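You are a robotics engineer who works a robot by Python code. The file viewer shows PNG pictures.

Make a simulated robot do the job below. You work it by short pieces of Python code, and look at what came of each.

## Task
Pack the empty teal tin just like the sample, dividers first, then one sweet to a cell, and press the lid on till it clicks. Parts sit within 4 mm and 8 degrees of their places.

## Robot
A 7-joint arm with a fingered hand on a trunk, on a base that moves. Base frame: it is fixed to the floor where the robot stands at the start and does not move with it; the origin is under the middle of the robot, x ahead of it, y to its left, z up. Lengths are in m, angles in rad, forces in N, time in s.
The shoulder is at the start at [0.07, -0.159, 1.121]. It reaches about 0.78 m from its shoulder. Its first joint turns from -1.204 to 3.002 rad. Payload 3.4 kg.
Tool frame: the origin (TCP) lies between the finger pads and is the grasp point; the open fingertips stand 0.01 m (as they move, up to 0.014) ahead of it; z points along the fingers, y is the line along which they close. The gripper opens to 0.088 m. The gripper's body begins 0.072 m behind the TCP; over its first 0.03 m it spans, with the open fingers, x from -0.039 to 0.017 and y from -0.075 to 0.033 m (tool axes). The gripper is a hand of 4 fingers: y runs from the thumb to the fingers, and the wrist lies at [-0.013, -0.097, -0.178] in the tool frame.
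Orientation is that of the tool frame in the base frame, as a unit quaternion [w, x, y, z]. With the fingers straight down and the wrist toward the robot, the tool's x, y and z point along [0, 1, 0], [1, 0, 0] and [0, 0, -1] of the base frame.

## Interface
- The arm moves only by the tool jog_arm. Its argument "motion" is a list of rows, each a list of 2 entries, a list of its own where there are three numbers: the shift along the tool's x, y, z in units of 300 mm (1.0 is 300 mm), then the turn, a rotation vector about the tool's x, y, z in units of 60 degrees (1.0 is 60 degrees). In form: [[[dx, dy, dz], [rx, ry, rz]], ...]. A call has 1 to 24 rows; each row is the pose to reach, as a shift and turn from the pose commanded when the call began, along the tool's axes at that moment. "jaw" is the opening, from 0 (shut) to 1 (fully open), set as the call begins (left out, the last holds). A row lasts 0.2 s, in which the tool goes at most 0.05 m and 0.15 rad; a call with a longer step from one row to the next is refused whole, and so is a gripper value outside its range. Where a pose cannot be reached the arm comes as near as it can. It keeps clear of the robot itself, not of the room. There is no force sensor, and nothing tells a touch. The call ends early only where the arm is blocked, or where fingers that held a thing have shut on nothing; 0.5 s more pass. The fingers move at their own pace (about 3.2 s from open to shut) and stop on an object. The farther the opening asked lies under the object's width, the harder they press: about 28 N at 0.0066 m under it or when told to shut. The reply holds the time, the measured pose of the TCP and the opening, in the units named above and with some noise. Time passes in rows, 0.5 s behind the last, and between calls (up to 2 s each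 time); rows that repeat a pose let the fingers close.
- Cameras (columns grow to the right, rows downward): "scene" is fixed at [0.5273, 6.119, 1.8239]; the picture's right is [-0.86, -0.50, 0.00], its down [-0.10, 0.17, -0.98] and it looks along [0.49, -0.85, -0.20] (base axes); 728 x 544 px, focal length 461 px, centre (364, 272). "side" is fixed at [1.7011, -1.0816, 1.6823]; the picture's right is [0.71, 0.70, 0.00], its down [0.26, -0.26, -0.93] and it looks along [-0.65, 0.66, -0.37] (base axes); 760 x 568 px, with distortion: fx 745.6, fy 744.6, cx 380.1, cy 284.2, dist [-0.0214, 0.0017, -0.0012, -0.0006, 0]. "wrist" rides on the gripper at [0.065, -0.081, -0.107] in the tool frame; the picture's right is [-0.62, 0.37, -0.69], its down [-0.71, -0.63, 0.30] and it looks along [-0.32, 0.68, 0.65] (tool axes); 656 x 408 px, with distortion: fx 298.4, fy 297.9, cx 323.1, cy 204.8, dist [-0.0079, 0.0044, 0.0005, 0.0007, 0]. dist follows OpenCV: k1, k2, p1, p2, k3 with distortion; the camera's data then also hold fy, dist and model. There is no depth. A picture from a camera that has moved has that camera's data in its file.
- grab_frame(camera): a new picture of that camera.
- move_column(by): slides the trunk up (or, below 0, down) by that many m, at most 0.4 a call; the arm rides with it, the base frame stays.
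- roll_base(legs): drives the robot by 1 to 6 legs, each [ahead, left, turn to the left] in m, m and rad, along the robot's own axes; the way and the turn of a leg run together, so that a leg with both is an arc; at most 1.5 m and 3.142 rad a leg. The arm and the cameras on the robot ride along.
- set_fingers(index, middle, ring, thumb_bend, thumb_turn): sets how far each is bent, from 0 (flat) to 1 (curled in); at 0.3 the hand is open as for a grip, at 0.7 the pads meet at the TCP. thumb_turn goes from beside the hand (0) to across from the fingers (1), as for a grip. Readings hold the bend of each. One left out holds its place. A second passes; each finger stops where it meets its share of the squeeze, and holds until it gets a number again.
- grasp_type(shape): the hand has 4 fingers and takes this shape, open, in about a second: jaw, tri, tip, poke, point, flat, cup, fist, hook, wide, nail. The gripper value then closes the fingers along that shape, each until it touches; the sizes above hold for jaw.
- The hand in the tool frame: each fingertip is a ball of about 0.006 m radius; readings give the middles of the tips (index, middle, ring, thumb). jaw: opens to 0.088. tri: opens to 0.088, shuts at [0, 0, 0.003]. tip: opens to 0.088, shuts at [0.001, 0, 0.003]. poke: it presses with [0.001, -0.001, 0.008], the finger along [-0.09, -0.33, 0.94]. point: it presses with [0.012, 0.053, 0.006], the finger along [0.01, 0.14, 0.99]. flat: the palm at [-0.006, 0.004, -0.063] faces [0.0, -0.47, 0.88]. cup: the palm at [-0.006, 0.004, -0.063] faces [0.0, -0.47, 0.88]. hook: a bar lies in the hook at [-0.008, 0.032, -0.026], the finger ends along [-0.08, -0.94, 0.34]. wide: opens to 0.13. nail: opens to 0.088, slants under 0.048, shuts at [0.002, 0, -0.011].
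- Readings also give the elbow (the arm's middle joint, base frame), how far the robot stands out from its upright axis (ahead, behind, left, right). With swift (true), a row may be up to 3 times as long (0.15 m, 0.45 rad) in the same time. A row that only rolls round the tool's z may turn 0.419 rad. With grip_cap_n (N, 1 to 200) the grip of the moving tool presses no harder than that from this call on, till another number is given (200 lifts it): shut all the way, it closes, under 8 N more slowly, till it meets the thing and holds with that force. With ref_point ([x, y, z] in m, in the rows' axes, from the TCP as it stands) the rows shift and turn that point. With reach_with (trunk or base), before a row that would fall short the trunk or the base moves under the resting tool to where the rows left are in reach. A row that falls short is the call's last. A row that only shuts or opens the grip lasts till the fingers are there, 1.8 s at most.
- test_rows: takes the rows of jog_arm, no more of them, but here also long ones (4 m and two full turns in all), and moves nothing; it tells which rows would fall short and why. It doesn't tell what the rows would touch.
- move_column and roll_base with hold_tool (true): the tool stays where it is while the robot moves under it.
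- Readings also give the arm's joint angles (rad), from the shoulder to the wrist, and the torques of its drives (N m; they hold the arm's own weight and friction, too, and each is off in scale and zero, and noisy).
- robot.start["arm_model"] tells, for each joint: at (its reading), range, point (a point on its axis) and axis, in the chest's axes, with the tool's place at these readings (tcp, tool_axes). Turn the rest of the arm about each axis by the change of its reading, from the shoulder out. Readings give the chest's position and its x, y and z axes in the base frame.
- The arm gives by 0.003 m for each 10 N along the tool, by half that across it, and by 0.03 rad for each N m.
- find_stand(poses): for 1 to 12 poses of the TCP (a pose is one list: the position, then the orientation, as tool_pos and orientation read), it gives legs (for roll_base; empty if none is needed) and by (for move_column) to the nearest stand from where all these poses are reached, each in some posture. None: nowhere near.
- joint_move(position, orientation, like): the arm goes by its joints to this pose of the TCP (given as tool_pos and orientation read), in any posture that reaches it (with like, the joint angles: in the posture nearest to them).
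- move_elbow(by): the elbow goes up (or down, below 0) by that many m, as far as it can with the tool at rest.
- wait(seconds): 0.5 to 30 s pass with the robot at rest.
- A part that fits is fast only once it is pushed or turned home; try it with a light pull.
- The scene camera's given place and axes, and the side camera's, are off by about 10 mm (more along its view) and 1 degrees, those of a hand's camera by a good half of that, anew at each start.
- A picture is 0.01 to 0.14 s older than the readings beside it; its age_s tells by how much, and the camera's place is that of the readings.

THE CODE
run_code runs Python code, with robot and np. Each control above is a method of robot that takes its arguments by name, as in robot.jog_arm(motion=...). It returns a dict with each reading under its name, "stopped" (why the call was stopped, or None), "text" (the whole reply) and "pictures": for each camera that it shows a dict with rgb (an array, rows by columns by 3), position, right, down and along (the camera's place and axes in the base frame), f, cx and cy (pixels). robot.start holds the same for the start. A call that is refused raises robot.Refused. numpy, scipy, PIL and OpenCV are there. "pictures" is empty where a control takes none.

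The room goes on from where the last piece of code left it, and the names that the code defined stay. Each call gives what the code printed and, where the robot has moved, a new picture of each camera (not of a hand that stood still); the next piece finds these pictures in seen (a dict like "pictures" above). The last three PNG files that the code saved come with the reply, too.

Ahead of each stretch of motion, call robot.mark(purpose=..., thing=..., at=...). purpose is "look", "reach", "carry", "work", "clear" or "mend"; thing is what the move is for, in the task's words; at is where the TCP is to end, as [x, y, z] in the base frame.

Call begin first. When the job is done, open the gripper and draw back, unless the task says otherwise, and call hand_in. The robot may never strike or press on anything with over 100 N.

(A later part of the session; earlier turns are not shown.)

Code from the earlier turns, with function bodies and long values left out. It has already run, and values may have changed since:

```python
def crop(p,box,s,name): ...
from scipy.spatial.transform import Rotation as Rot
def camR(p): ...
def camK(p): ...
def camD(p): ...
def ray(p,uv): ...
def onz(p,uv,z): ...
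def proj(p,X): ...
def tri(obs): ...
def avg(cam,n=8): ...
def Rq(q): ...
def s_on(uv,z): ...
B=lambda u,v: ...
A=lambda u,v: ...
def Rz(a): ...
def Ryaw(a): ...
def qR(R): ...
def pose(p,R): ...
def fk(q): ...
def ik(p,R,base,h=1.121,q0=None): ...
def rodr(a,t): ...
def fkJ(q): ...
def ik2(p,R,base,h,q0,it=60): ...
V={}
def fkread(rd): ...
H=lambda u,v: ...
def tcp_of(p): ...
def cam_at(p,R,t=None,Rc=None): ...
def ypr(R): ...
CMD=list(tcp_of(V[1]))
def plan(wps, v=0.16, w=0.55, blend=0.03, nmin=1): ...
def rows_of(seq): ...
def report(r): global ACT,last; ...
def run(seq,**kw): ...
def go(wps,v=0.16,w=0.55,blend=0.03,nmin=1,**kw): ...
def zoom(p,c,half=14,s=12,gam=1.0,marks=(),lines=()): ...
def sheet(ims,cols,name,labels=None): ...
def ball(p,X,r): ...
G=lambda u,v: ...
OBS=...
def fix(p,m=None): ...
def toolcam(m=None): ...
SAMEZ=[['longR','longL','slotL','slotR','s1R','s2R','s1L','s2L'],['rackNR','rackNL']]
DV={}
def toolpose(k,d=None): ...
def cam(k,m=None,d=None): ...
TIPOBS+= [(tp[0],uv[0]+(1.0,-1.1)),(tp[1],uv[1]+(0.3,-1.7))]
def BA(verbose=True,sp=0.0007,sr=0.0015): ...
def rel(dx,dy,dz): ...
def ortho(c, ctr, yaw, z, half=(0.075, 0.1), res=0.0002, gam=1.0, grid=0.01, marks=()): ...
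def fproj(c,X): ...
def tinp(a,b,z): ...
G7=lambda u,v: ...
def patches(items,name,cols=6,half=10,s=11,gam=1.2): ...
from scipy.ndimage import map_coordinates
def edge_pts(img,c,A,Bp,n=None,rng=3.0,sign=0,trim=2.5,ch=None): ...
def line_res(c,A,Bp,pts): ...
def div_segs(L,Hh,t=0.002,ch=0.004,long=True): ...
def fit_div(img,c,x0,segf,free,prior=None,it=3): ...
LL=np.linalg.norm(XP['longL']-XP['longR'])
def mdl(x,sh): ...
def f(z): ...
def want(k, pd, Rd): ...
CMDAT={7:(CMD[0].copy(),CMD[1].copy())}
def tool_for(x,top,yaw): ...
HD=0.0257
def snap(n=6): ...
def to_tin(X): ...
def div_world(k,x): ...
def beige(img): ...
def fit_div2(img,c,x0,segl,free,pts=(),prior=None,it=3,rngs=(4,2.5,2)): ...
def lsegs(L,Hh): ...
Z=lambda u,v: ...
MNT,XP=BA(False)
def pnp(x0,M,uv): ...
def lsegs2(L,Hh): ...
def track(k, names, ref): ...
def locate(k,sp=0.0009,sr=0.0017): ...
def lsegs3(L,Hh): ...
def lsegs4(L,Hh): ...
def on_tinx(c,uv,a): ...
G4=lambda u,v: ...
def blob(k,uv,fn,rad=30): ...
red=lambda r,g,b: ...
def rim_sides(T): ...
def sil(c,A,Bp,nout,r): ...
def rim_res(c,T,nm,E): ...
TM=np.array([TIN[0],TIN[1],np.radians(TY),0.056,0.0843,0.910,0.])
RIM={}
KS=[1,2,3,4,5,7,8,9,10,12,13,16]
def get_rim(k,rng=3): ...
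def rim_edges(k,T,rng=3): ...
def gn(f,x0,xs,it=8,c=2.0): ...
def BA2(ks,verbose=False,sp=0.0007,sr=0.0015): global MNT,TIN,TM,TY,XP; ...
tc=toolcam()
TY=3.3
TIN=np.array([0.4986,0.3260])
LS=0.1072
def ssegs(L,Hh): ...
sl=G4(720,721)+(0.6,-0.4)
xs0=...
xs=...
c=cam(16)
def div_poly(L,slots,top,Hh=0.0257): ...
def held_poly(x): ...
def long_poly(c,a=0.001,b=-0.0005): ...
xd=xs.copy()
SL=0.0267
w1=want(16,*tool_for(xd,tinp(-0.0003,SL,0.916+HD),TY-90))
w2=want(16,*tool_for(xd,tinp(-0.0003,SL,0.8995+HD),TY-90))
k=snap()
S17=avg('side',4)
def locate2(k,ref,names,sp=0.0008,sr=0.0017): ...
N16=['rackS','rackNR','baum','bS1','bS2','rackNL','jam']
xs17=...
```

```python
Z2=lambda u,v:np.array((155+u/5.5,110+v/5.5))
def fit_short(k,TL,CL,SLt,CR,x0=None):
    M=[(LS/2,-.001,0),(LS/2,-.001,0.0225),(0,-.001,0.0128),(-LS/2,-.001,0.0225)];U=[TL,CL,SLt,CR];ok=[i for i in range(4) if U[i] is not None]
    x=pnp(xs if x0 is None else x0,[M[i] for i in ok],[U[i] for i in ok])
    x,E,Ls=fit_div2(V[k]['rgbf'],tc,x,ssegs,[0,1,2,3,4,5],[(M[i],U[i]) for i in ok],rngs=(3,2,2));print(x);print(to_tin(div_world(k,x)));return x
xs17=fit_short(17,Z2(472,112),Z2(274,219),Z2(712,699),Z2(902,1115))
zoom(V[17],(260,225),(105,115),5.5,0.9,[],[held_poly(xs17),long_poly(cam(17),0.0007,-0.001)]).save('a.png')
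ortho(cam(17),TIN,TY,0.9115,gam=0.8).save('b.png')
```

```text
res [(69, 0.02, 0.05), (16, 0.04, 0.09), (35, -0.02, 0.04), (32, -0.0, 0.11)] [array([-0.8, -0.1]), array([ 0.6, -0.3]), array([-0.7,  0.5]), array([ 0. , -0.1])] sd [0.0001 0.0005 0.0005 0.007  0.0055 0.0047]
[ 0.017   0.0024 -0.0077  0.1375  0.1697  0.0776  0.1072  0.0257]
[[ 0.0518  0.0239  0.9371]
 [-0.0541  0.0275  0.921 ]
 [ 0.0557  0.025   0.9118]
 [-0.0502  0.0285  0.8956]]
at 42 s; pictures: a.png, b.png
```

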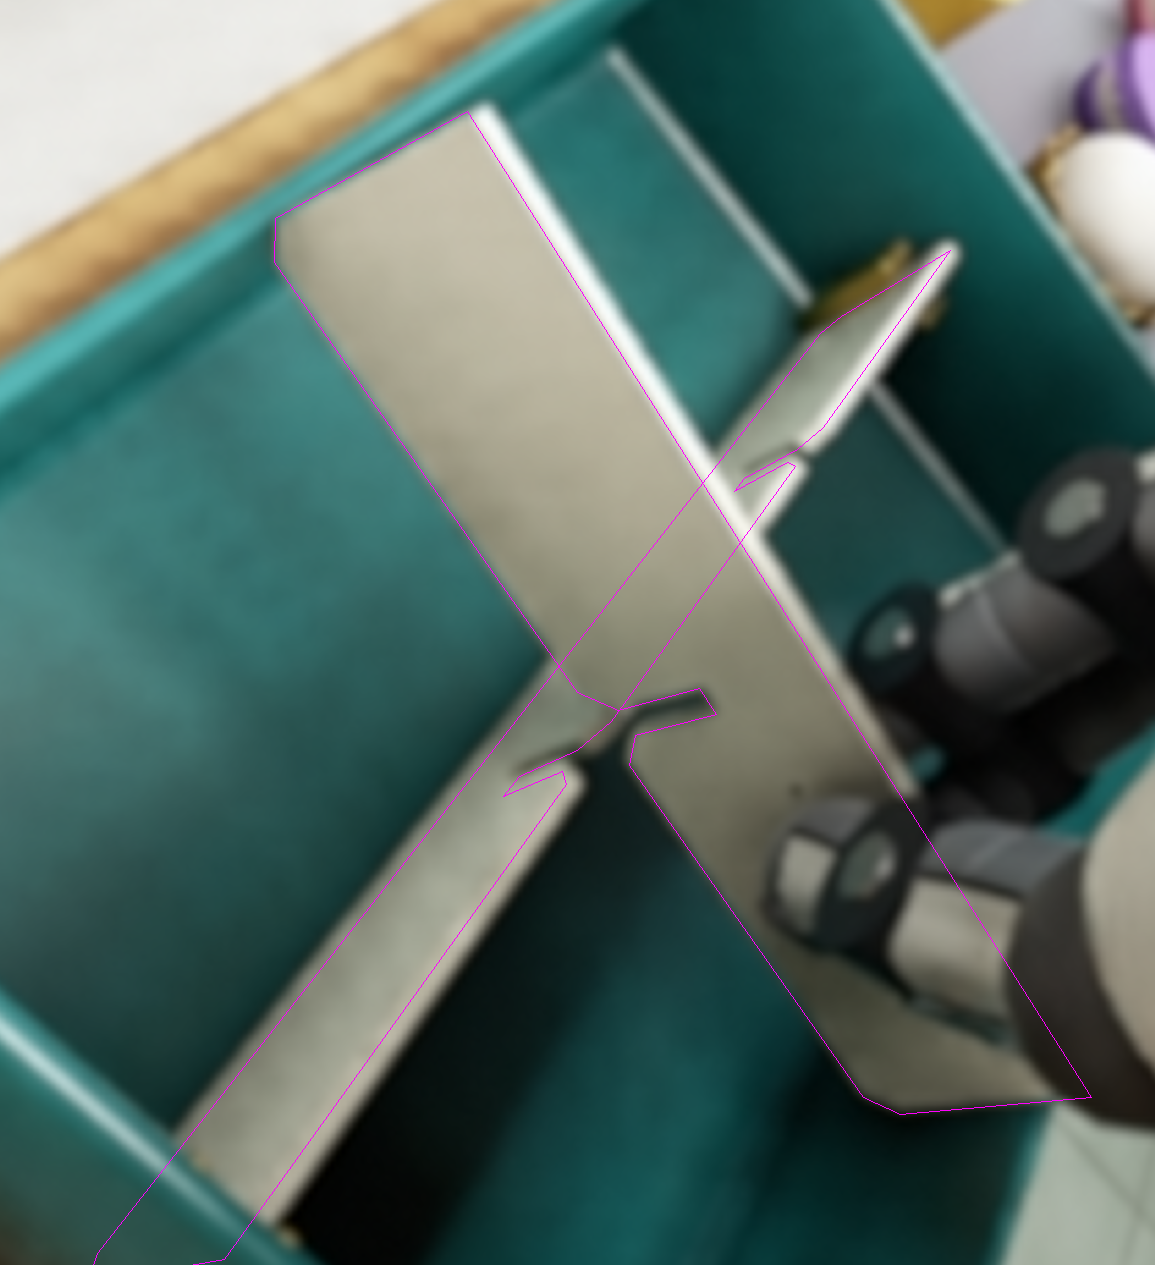

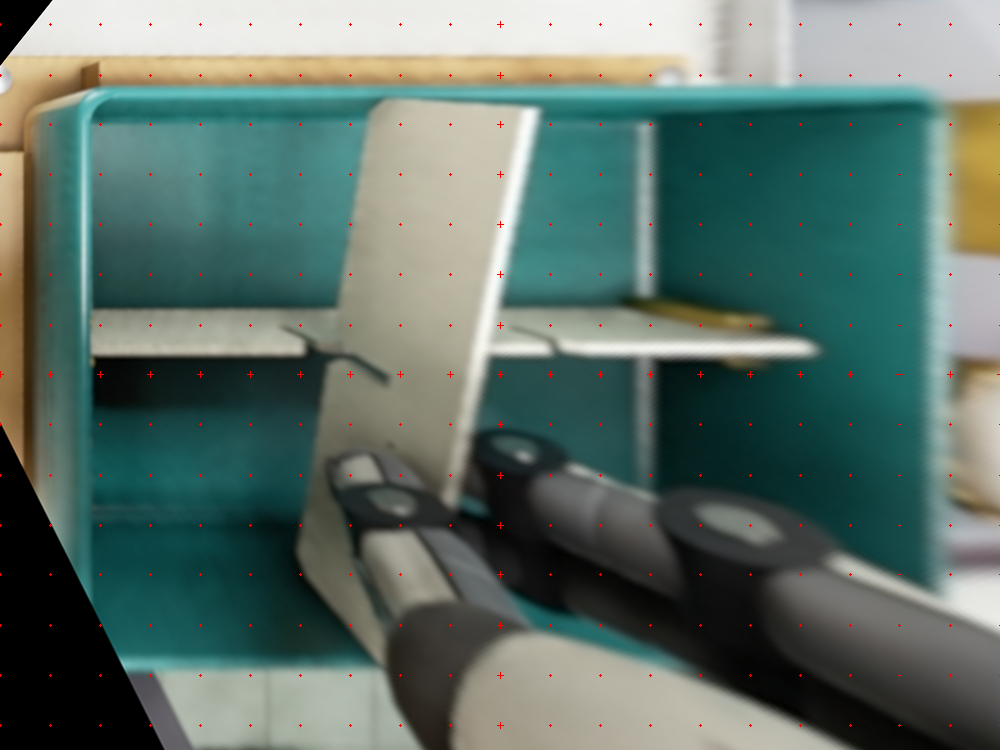

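```python
robot.mark(purpose='mend',thing='short divider',at=(CMD[0]+(-0.0016,0,0)).tolist())
go([(CMD[0]+Rz(TY)@np.array([-0.0017,0,0]),CMD[1])],v=0.01)
k=snap();locate2(k,17,N16+['s1R'])
zoom(V[k],(260,225),(105,115),5.5,0.9,[],[held_poly(xs),long_poly(cam(k),0.0007,-0.0015)]).save('a.png')
```

```text
stopped None | act [0.4786 0.3522 0.9209] [-84.36   0.59  -5.7 ] | act-cmd mm [2.3 2.5 1.5] | w 0.0 bend [0.7, 0.71, 1.0, 0.69, 1.0]
  q [2.014, -0.07, 0.871, 1.388, 2.007, 1.738, -0.323] tau [12.07, 0.99, 3.25, -3.55, -0.1, 0.49, 0.04] chest [0.0202, 0.2683, 1.1212] 
  tips [[0.0076, 0.0046, 0.0038], [-0.0061, 0.003, 0.0028], [-0.0214, -0.0032, -0.0564], [0.0012, -0.0062, 0.0013]]
view 18
Traceback (most recent call last):
  File "code44", line 4, in <module>
    k=snap();locate2(k,17,N16+['s1R'])
             ~~~~~~~^^^^^^^^^^^^^^^^^^
  File "code42", line 8, in locate2
    track(k,names,ref);locate(k);get_rim(k,2.5)
    ~~~~~^^^^^^^^^^^^^
  File "code29", line 10, in track
    a=OBS[n][ref];b=proj(cam(k),XP[n])+(a-proj(cam(ref),XP[n]))
      ~~~~~~^^^^^
KeyError: 17
at 43 s; pictures: scene, wrist, side
```

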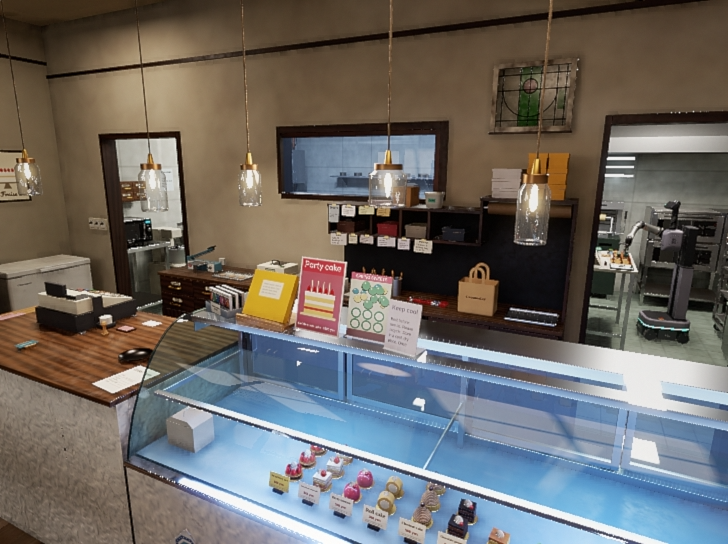

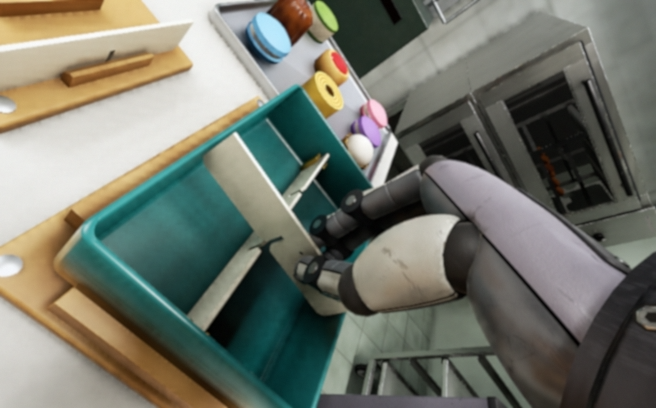

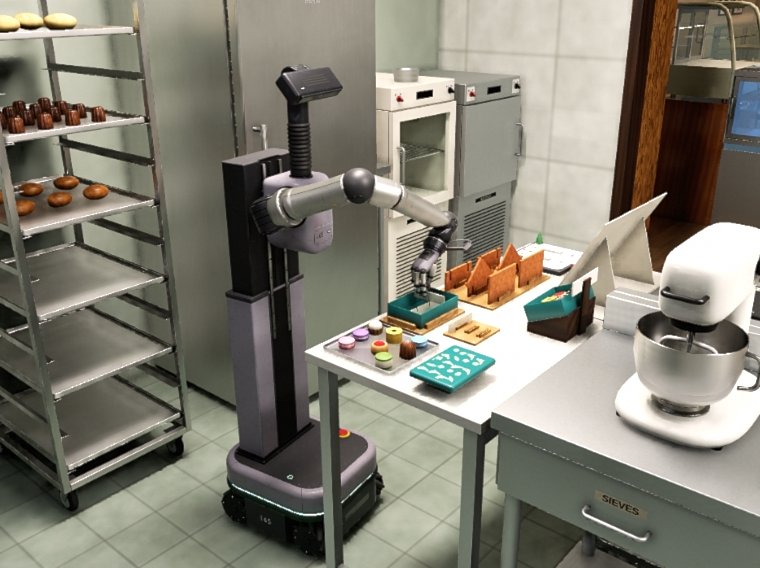

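```python
locate2(18,16,N16+['s1R'])
def auto_short(k,x0):
    # coarse search over pitch about the pinch, then edge fit
    bi=beige(V[k]['rgbf'])[...,0];best=None
    for dp in np.arange(-0.2,0.2,0.005):
      for dy in (-0.04,-0.02,0,0.02,0.04):
        Rd=Rot.from_rotvec((0,dp,dy));x=x0.copy();pv=np.array([0,0,0.003]);x[:3]=Rd.apply(x0[:3]-pv)+pv;x[3:6]=(Rd*Rot.from_rotvec(x0[3:6])).as_rotvec();M=Rot.from_rotvec(x[3:6]).as_matrix()
        sm=lambda P_:map_coordinates(bi,fproj(tc,P_@M.T+x[:3])[:,::-1].T,order=1).mean()
        u=np.linspace(0.015,0.048,12);o=np.ones(12);u2=np.linspace(-0.045,-0.01,12);v=np.linspace(0.003,0.02,12)
        sc=sm(np.c_[u,-.001*o,o*.0012])-sm(np.c_[u,.001*o,-o*.0015])+sm(np.c_[u,-.001*o,o*.0245])-sm(np.c_[u,-.001*o,o*.027])+sm(np.c_[u2,-.001*o,o*.0245])-sm(np.c_[u2,-.001*o,o*.027])+sm(np.c_[o*.0526,-.001*o,v])-sm(np.c_[o*.0546,-.001*o,v])
        if best is None or sc>best[0]:best=(sc,x)
    def sg(L,Hh): return ssegs(L,Hh)+[((-L/2,-.001,0.0135),(-L/2,-.001,0.023),'b')]
    x0_=best[1]
    def pinch(y):
        q=Rot.from_rotvec(y[3:6]).inv().apply(np.array([0,0,0.003])-y[:3]);return q
    q0=pinch(x0)
    x,E,Ls=fit_div2(V[k]['rgbf'],tc,x0_,sg,[0,1,2,3,4,5],prior=lambda y:np.r_[(pinch(y)-q0)/0.0006,(y[3]-x0[3])/0.04],rngs=(3,2,2));print(x,'pinch',pinch(x));print(to_tin(div_world(k,x)));return x
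xs18=auto_short(18,xs17)
zoom(V[18],(260,225),(105,115),5.5,0.9,[],[held_poly(xs18),long_poly(cam(18),0.0007,-0.0015)]).save('a.png')
```

```text
rackNR 1.0 [-1.2 -0.6]; baum 0.98 [-1.  -0.2]; bS1 0.77 [-2. -1.]; bS2 0.99 [-2.4 -0.4]; jam 0.75 [0.8 4. ]; s1R 0.98 [-2.  0.]; 
DV [-0.5 -0.3 -0.1 -0.2  0.8 -0.2] rms 0.6201029468707743 true-cmd [1.8 2.2 1.5]
DV [-0.4 -0.2  0.6 -0.4  2.2  0.1] true-cmd [1.9 2.2 2.1] {'far': (115, -0.03), 'near': (40, 0.0), 'right': (46, -0.12)}
res [(68, -0.0, 0.07), (15, -0.0, 0.05), (34, -0.02, 0.04), (34, 0.03, 0.12), (4, 0.02, 0.1)] [] sd [0.0001 0.0004 0.0004 0.0058 0.0064 0.0056]
[ 0.018   0.0031 -0.0058  0.1497  0.0713  0.1151  0.1072  0.0257] pinch [-0.0188  0.0002  0.0077]
[[ 0.0527  0.0213  0.9299]
 [-0.054   0.0292  0.9243]
 [ 0.0542  0.0226  0.9043]
 [-0.0526  0.0305  0.8987]]
at 43 s; pictures: a.png
```

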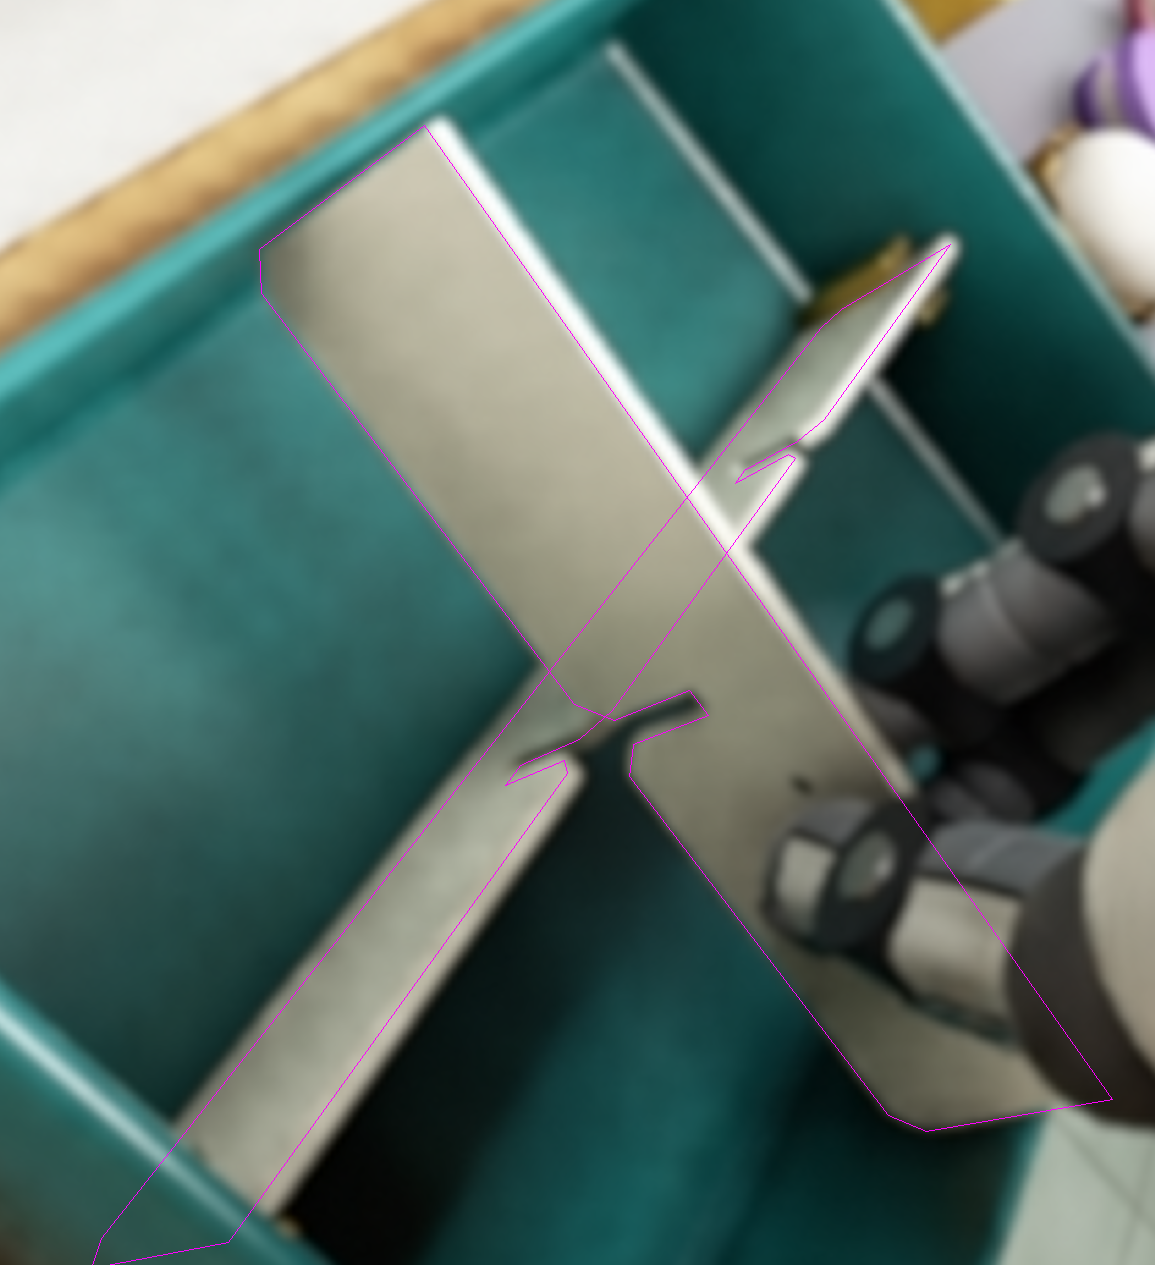

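```python
robot.mark(purpose='carry',thing='short divider',at=tinp(-0.019,0.027,0.894).tolist())
SL=0.0262
xd=xs18.copy();xd[:3]+=(0.0001,-0.0003,0.0001);xd[3:6]=(0.135,0.055,0.105)
w=want(18,*tool_for(xd,tinp(-0.0008,SL,0.8965+HD),TY-90));print((w[0]-CMD[0])*1e3,ypr(w[1]))
go([(w[0]+(0,0,0.004),w[1]),w],v=0.012,w=0.12,blend=0.001)
k=snap();locate2(k,16,N16+['s1R'])
xs19=auto_short(k,xs18)
zoom(V[k],(260,225),(105,115),5.5,0.9,[],[held_poly(xs19),long_poly(cam(k),0.0007,-0.0015)]).save('a.png')
```

```text
[-0.4563 -0.7191 -4.1256] [-80.687    2.1615  -8.2226]
stopped None | act [0.4766 0.3509 0.917 ] [-80.59   1.94  -8.15] | act-cmd mm [0.8 1.9 1.8] | w 0.0 bend [0.7, 0.71, 1.0, 0.69, 1.0]
  q [2.0, -0.091, 0.86, 1.375, 1.983, 1.758, -0.389] tau [12.08, 1.91, 3.08, -3.01, -0.16, 0.45, 0.05] chest [0.0202, 0.2684, 1.1212] 
  tips [[0.0076, 0.0046, 0.0038], [-0.0065, 0.002, 0.0026], [-0.0214, -0.0032, -0.0564], [0.0012, -0.0062, 0.0013]]
view 19
rackS 0.97 [0.4 4. ]; rackNR 1.0 [-0.4  0.8]; baum 0.95 [-0.8  1.4]; bS1 0.47 [-3.4 -0.8]; jam 0.85 [-0.6  4. ]; s1R 0.97 [-1.2  1.8]; 
DV [ 0.1  0.6  0.8 -0.8  0.4  0.7] rms 0.6916212098679914 true-cmd [0.9 2.5 2.6]
DV [ 0.7 -0.2  0.7 -2.   1.5  0.1] true-cmd [1.5 1.7 2.5] {'near': (44, 0.04), 'right': (52, -0.19)}
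res [(68, -0.01, 0.05), (15, -0.01, 0.11), (34, 0.03, 0.06), (34, -0.01, 0.13), (4, 0.03, 0.15)] [] sd [0.0001 0.0004 0.0004 0.0061 0.0069 0.0061]
[ 0.0181  0.0037 -0.0053  0.1509  0.0612  0.1263  0.1072  0.0257] pinch [-0.0188 -0.0001  0.0075]
[[ 0.0524  0.0236  0.923 ]
 [-0.0548  0.026   0.9218]
 [ 0.0526  0.0239  0.8973]
 [-0.0545  0.0262  0.8961]]
at 45 s; pictures: scene, wrist, side, a.png
```

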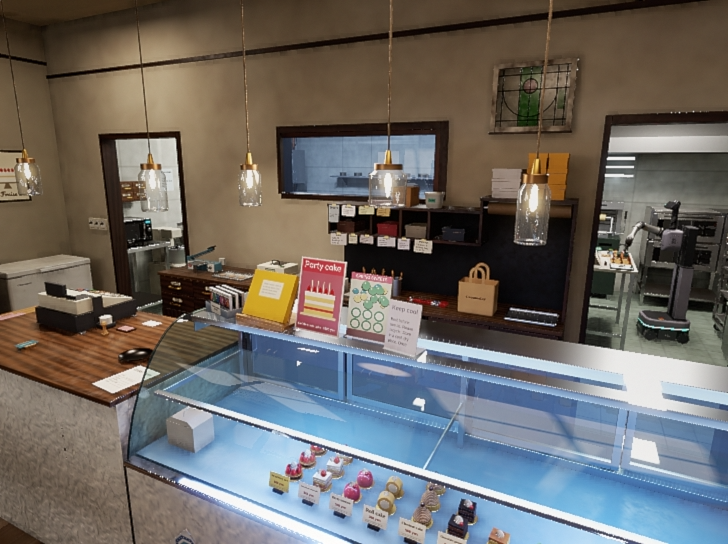

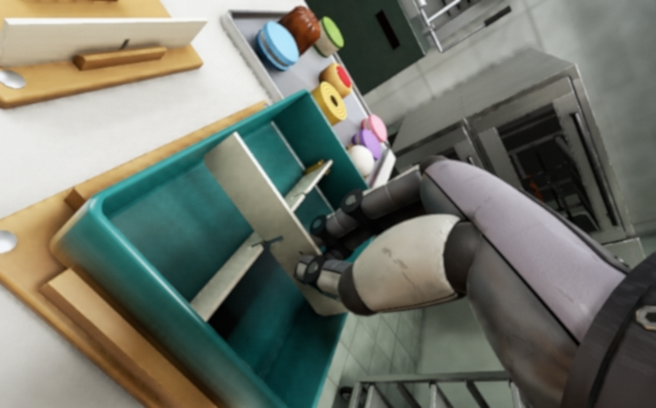

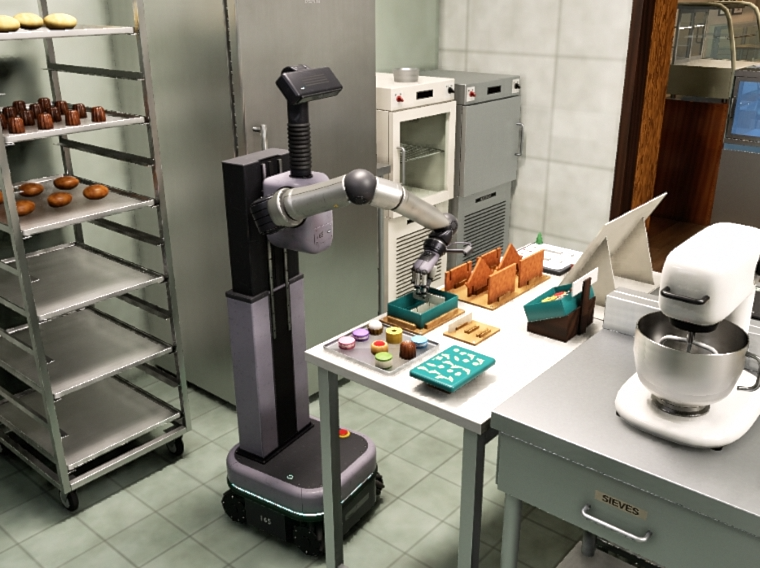

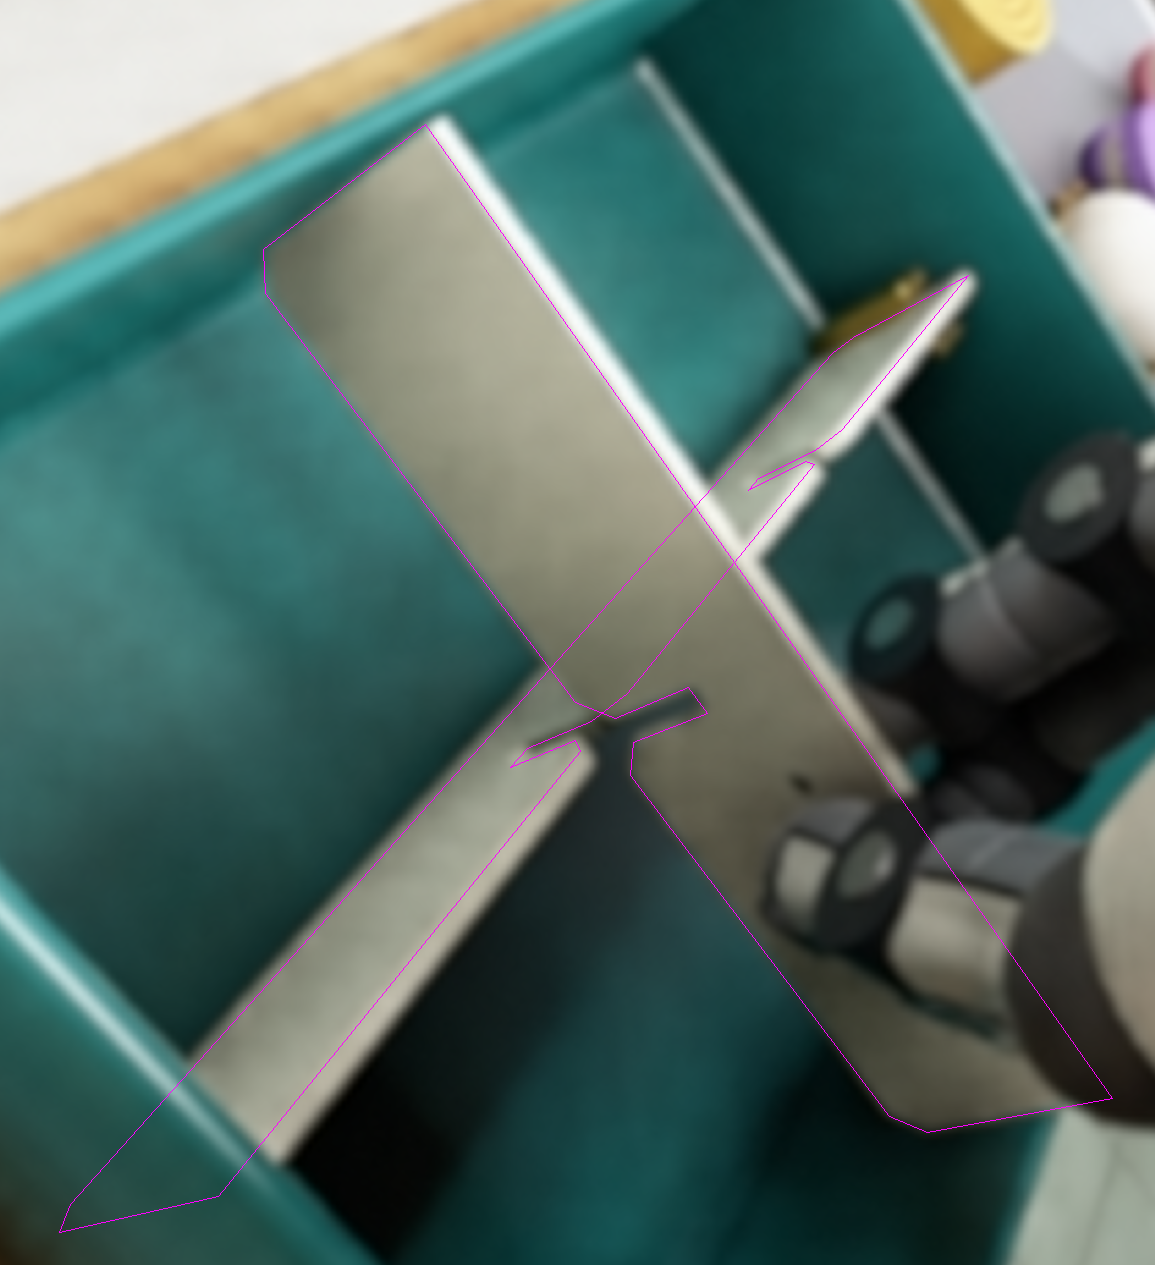

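```python
p0=CMD[0].copy();d=np.array([0.0004,0.0007,0]);Rn=Rz(0.6)@CMD[1]
go([(p0+d-(0,0,0.001),Rn),(p0+d-(0,0,0.013),Rn)],v=0.015,blend=0.001)
k=snap();locate2(k,16,N16+['s1R'])
xs20=auto_short(k,xs19)
zoom(V[k],(260,225),(105,115),5.5,0.9,[],[held_poly(xs20),long_poly(cam(k),0.0007,-0.0015)]).save('a.png')
```

```text
stopped None | act [0.4766 0.3518 0.9044] [-80.11   2.02  -8.24] | act-cmd mm [0.4 2.1 2.2] | w 0.0 bend [0.7, 0.71, 1.0, 0.69, 1.0]
  q [1.972, -0.103, 0.848, 1.363, 1.969, 1.738, -0.386] tau [12.95, 1.19, 3.35, -3.22, -0.09, 0.54, 0.03] chest [0.0202, 0.2683, 1.1212] 
  tips [[0.0076, 0.0046, 0.0038], [-0.0071, 0.0034, 0.0033], [-0.0214, -0.0032, -0.0564], [0.0004, -0.0071, 0.0021]]
view 20
rackS 0.95 [4. 4.]; rackNR 0.99 [1.4 0.6]; baum 0.93 [0.6 1.2]; bS1 0.35 [ 3.6 -4. ]; bS2 0.99 [0.6 4. ]; rackNL 0.73 [0.2 4. ]; jam 0.62 [0. 4.]; 
DV [ 0.2  0.7 -0.7 -0.6  1.1  1.4] rms 0.4983303516049068 true-cmd [0.6 2.8 1.4]
DV [ 0.8  0.  -0.6 -1.1  1.2  0.4] true-cmd [1.2 2.1 1.6] {'near': (35, 0.04), 'right': (39, -0.12)}
res [(68, -0.01, 0.05), (15, -0.02, 0.08), (34, 0.01, 0.09), (25, 0.02, 0.42), (4, 0.05, 0.33)] [] sd [0.0001 0.0004 0.0004 0.0061 0.0068 0.0059]
[ 0.0176  0.0035 -0.0052  0.1458  0.0697  0.11    0.1072  0.0257] pinch [-0.0183 -0.0004  0.0073]
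[[ 0.052   0.0264  0.9092]
 [-0.0552  0.026   0.9075]
 [ 0.0524  0.0266  0.8836]
 [-0.0548  0.0262  0.8818]]
at 47 s; pictures: scene, wrist, side, a.png
```

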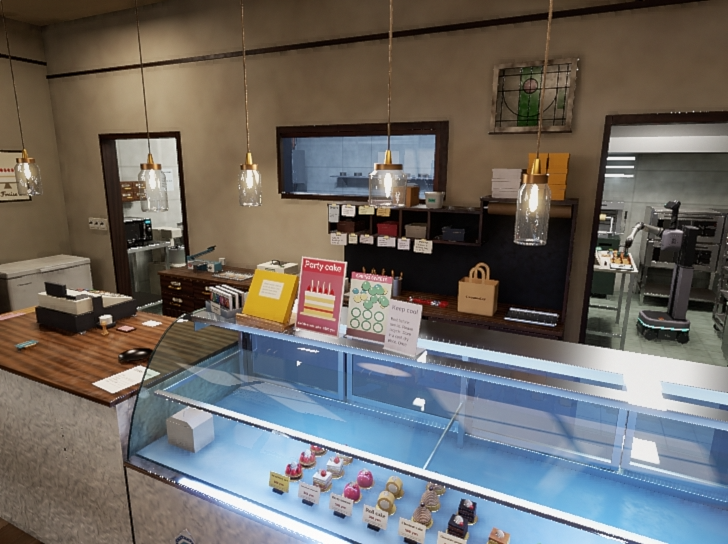

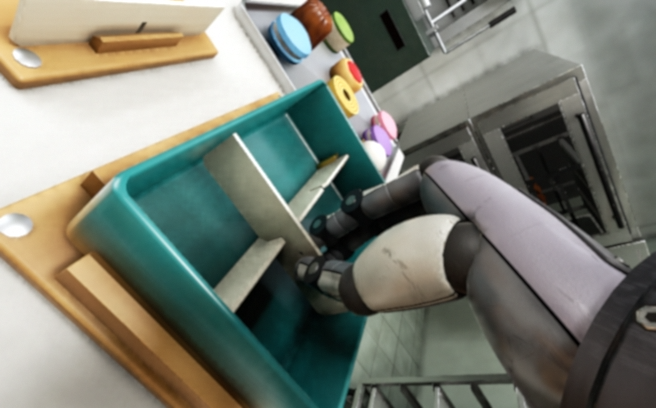

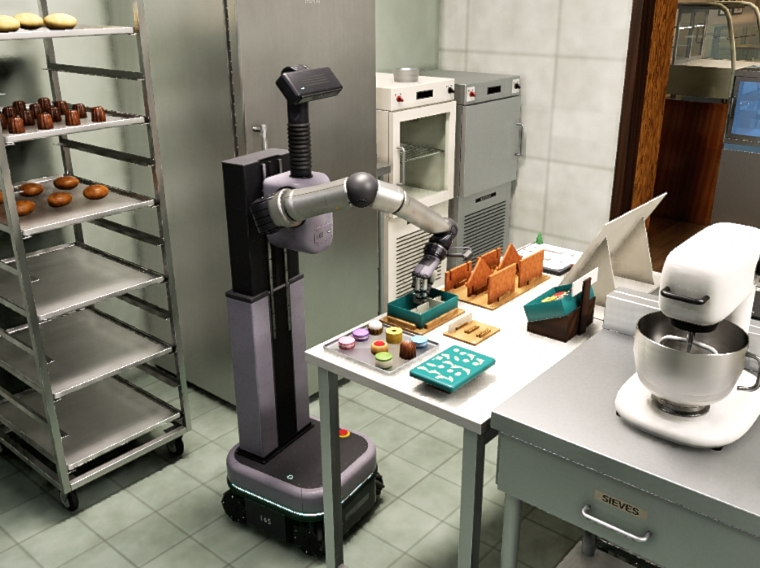

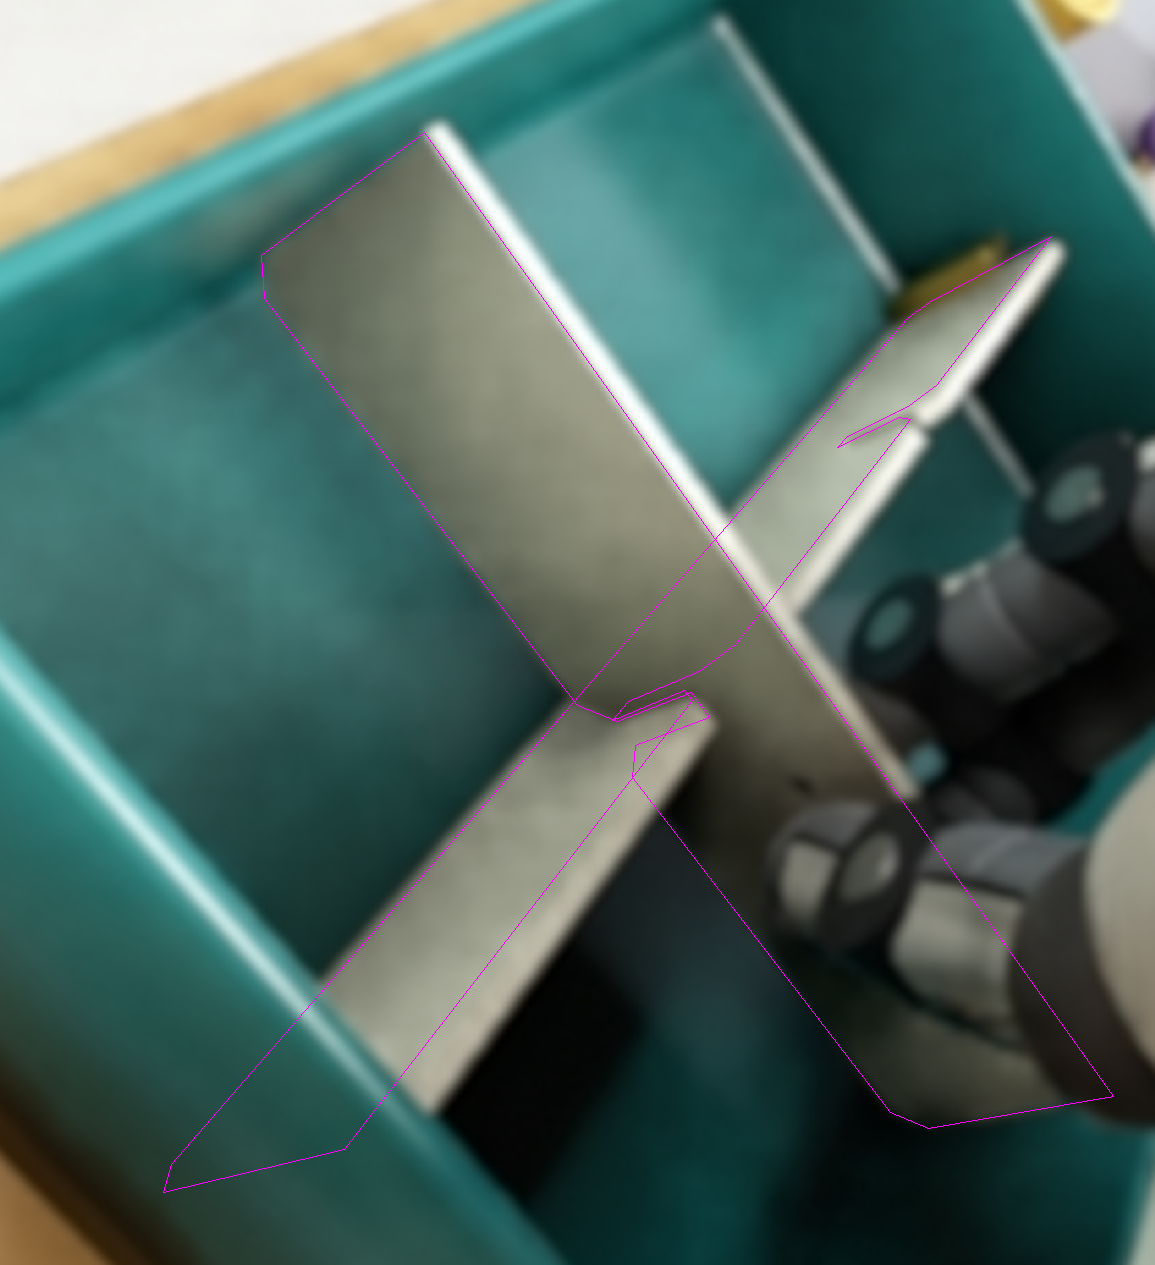

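```python
robot.mark(purpose='work',thing='short divider',at=(CMD[0]-(0,0,0.012)).tolist())
go([(CMD[0]+(0.0004,0,-0.0128),CMD[1])],v=0.015)
k=snap();locate2(k,16,N16+['s1R'])
zoom(V[k],(260,225),(105,115),5.5,0.8,[],[long_poly(cam(k),0.0007,-0.0015)]).save('a.png')
```

```text
stopped None | act [0.4782 0.3539 0.8932] [-80.18   1.85  -8.22] | act-cmd mm [1.6 4.2 3.8] | w 0.0 bend [0.7, 0.71, 1.0, 0.69, 1.0]
  q [1.944, -0.113, 0.838, 1.346, 1.958, 1.726, -0.382] tau [10.73, 0.98, 2.85, -3.17, -0.07, 0.06, -0.03] chest [0.0197, 0.2682, 1.1213] 
  tips [[0.0076, 0.0046, 0.0038], [-0.0071, 0.0034, 0.0033], [-0.0214, -0.0032, -0.0564], [0.0004, -0.0071, 0.0021]]
view 21
rackS 0.94 [-0.2  4. ]; rackNR 0.99 [-0.8  0. ]; baum 0.92 [-0.6  1.2]; bS1 0.3 [ 4.  -2.2]; bS2 0.97 [-4.  4.]; rackNL 0.79 [-4.  4.]; jam 0.57 [-1.2  3.6]; 
DV [-0.6 -0.2 -0.2 -1.   1.   1. ] rms 0.6261461481578483 true-cmd [1.1 4.  3.6]
DV [-0.2 -0.4  0.1 -1.2  2.1  0.7] true-cmd [1.4 3.8 3.8] {'near': (35, 0.02), 'right': (31, -0.07)}
at 48 s; pictures: scene, wrist, side, a.png
```

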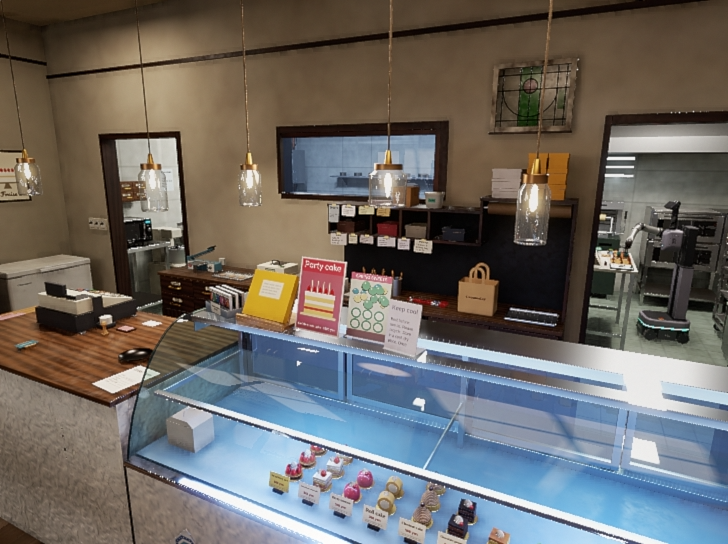

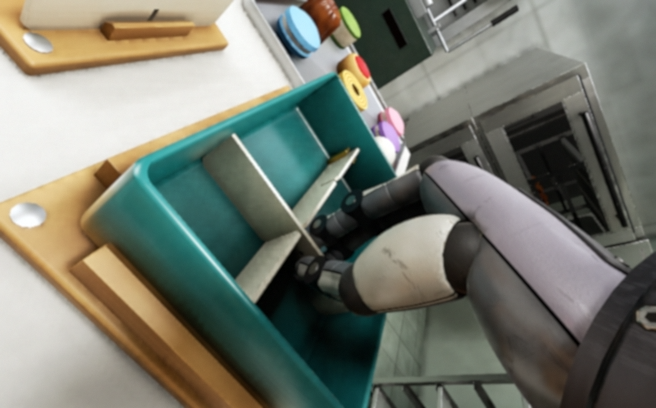

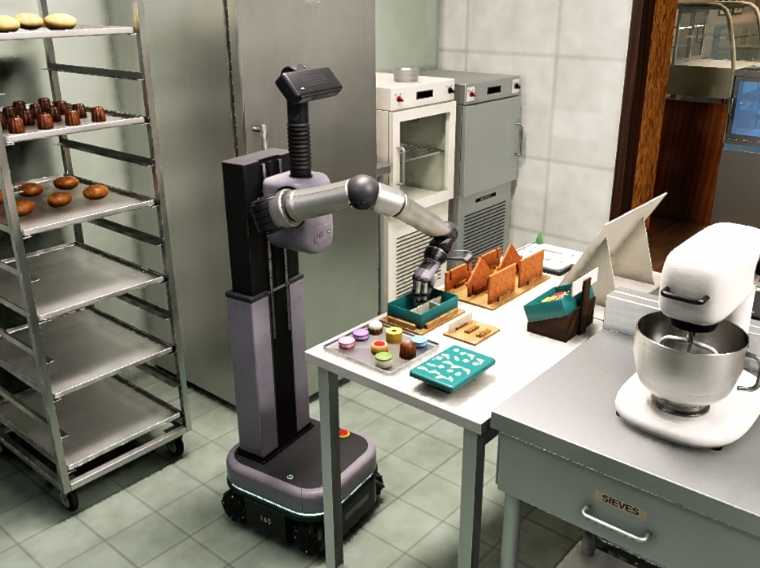

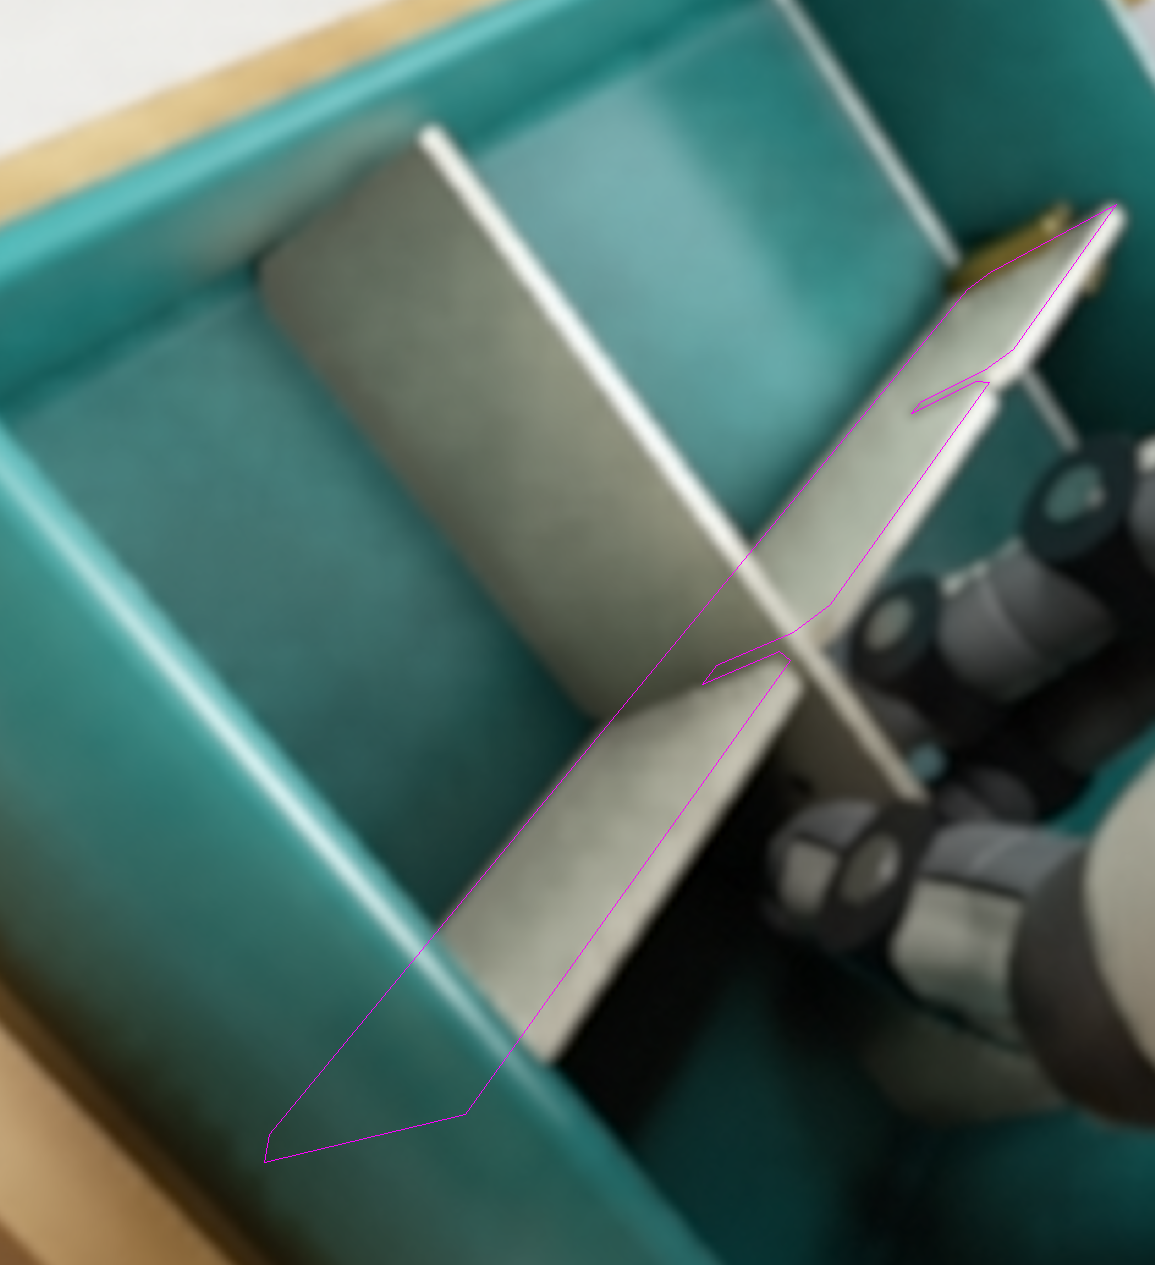

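```python
robot.mark(purpose='clear',thing='short divider',at=(CMD[0]+(0,0,0.005)).tolist())
p0=CMD[0].copy();Rc=CMD[1]
run([(p0+(0,0,z),Rc) for z in (0.0006,0.0012,0.0018,0.004)],jaw=0.24)
s1c=(XP['s1L']+XP['s1R'])/2;OFF=np.array([0.0,0.0015,0.0022]);DY=3.1
g1=s1c-Ryaw(DY)@np.array([0.019,0.0003,0])+(0,0,-0.0055)
robot.mark(purpose='reach',thing='second short divider',at=g1.tolist())
go([(np.r_[p0[:2],0.928],Rc),(np.r_[p0[:2]+(0.02,-0.004),0.942],Ryaw(-70)),(np.r_[g1[:2],0.935]-OFF,Ryaw(DY)),(g1+(0,0,0.022)-OFF,Ryaw(DY))],v=0.12,w=0.6,blend=0.015)
k=snap();S22=avg('side',6)
track(k,['rackS','sB','s1L'],13);locate(k);t,R=toolpose(k)
for n in('s1L','s1R'):print(R.T@(XP[n]-t))
m=R.T@(s1c-t);print(m)
crop(V[k],(0,0,440,408),3,'a.png');crop(S22,(380,260,510,350),9,'b.png')
```

```text
stopped None | act [0.477  0.3512 0.896 ] [-80.06   1.96  -8.21] | act-cmd mm [0.4 1.5 2.7] | w 0.0224 bend [0.6, 0.6, 0.95, 0.59, 1.0]
  q [1.953, -0.108, 0.841, 1.356, 1.96, 1.728, -0.38] tau [13.12, 1.71, 3.32, -3.04, -0.12, 0.5, 0.06] chest [0.0202, 0.2683, 1.1212] 
  tips [[0.0067, 0.0164, 0.0044], [-0.0073, 0.0167, 0.0033], [-0.0208, -0.006, -0.0472], [0.0004, -0.017, 0.0027]]
stopped None | act [0.6219 0.3119 0.9114] [ 3.06  0.07 -0.02] | act-cmd mm [-0.5 -0.6  1.7] | w 0.0224 bend [0.6, 0.6, 0.95, 0.59, 1.0]
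  q [2.053, 0.426, 0.782, 1.6, 1.293, 0.824, -1.655] tau [12.62, -1.35, 4.32, -3.2, -0.32, -0.07, 0.07] chest [0.0211, 0.267, 1.1208] 
  tips [[0.0067, 0.0164, 0.0044], [-0.0073, 0.0167, 0.0033], [-0.0208, -0.006, -0.0472], [0.0004, -0.017, 0.0027]]
view 22
rackS 0.75 [0.8 3. ]; sB 1.0 [0.8 3. ]; s1L 0.93 [1.  2.2]; 
DV [-0.2  1.   1.   0.9 -0.4  2.4] rms 0.34448150627441954 true-cmd [-0.7  0.3  2.7]
[0.0735 0.0012 0.0171]
[-0.0333  0.001   0.0169]
[0.0201 0.0011 0.017 ]
at 54 s; pictures: scene, wrist, side, a.png, b.png
```

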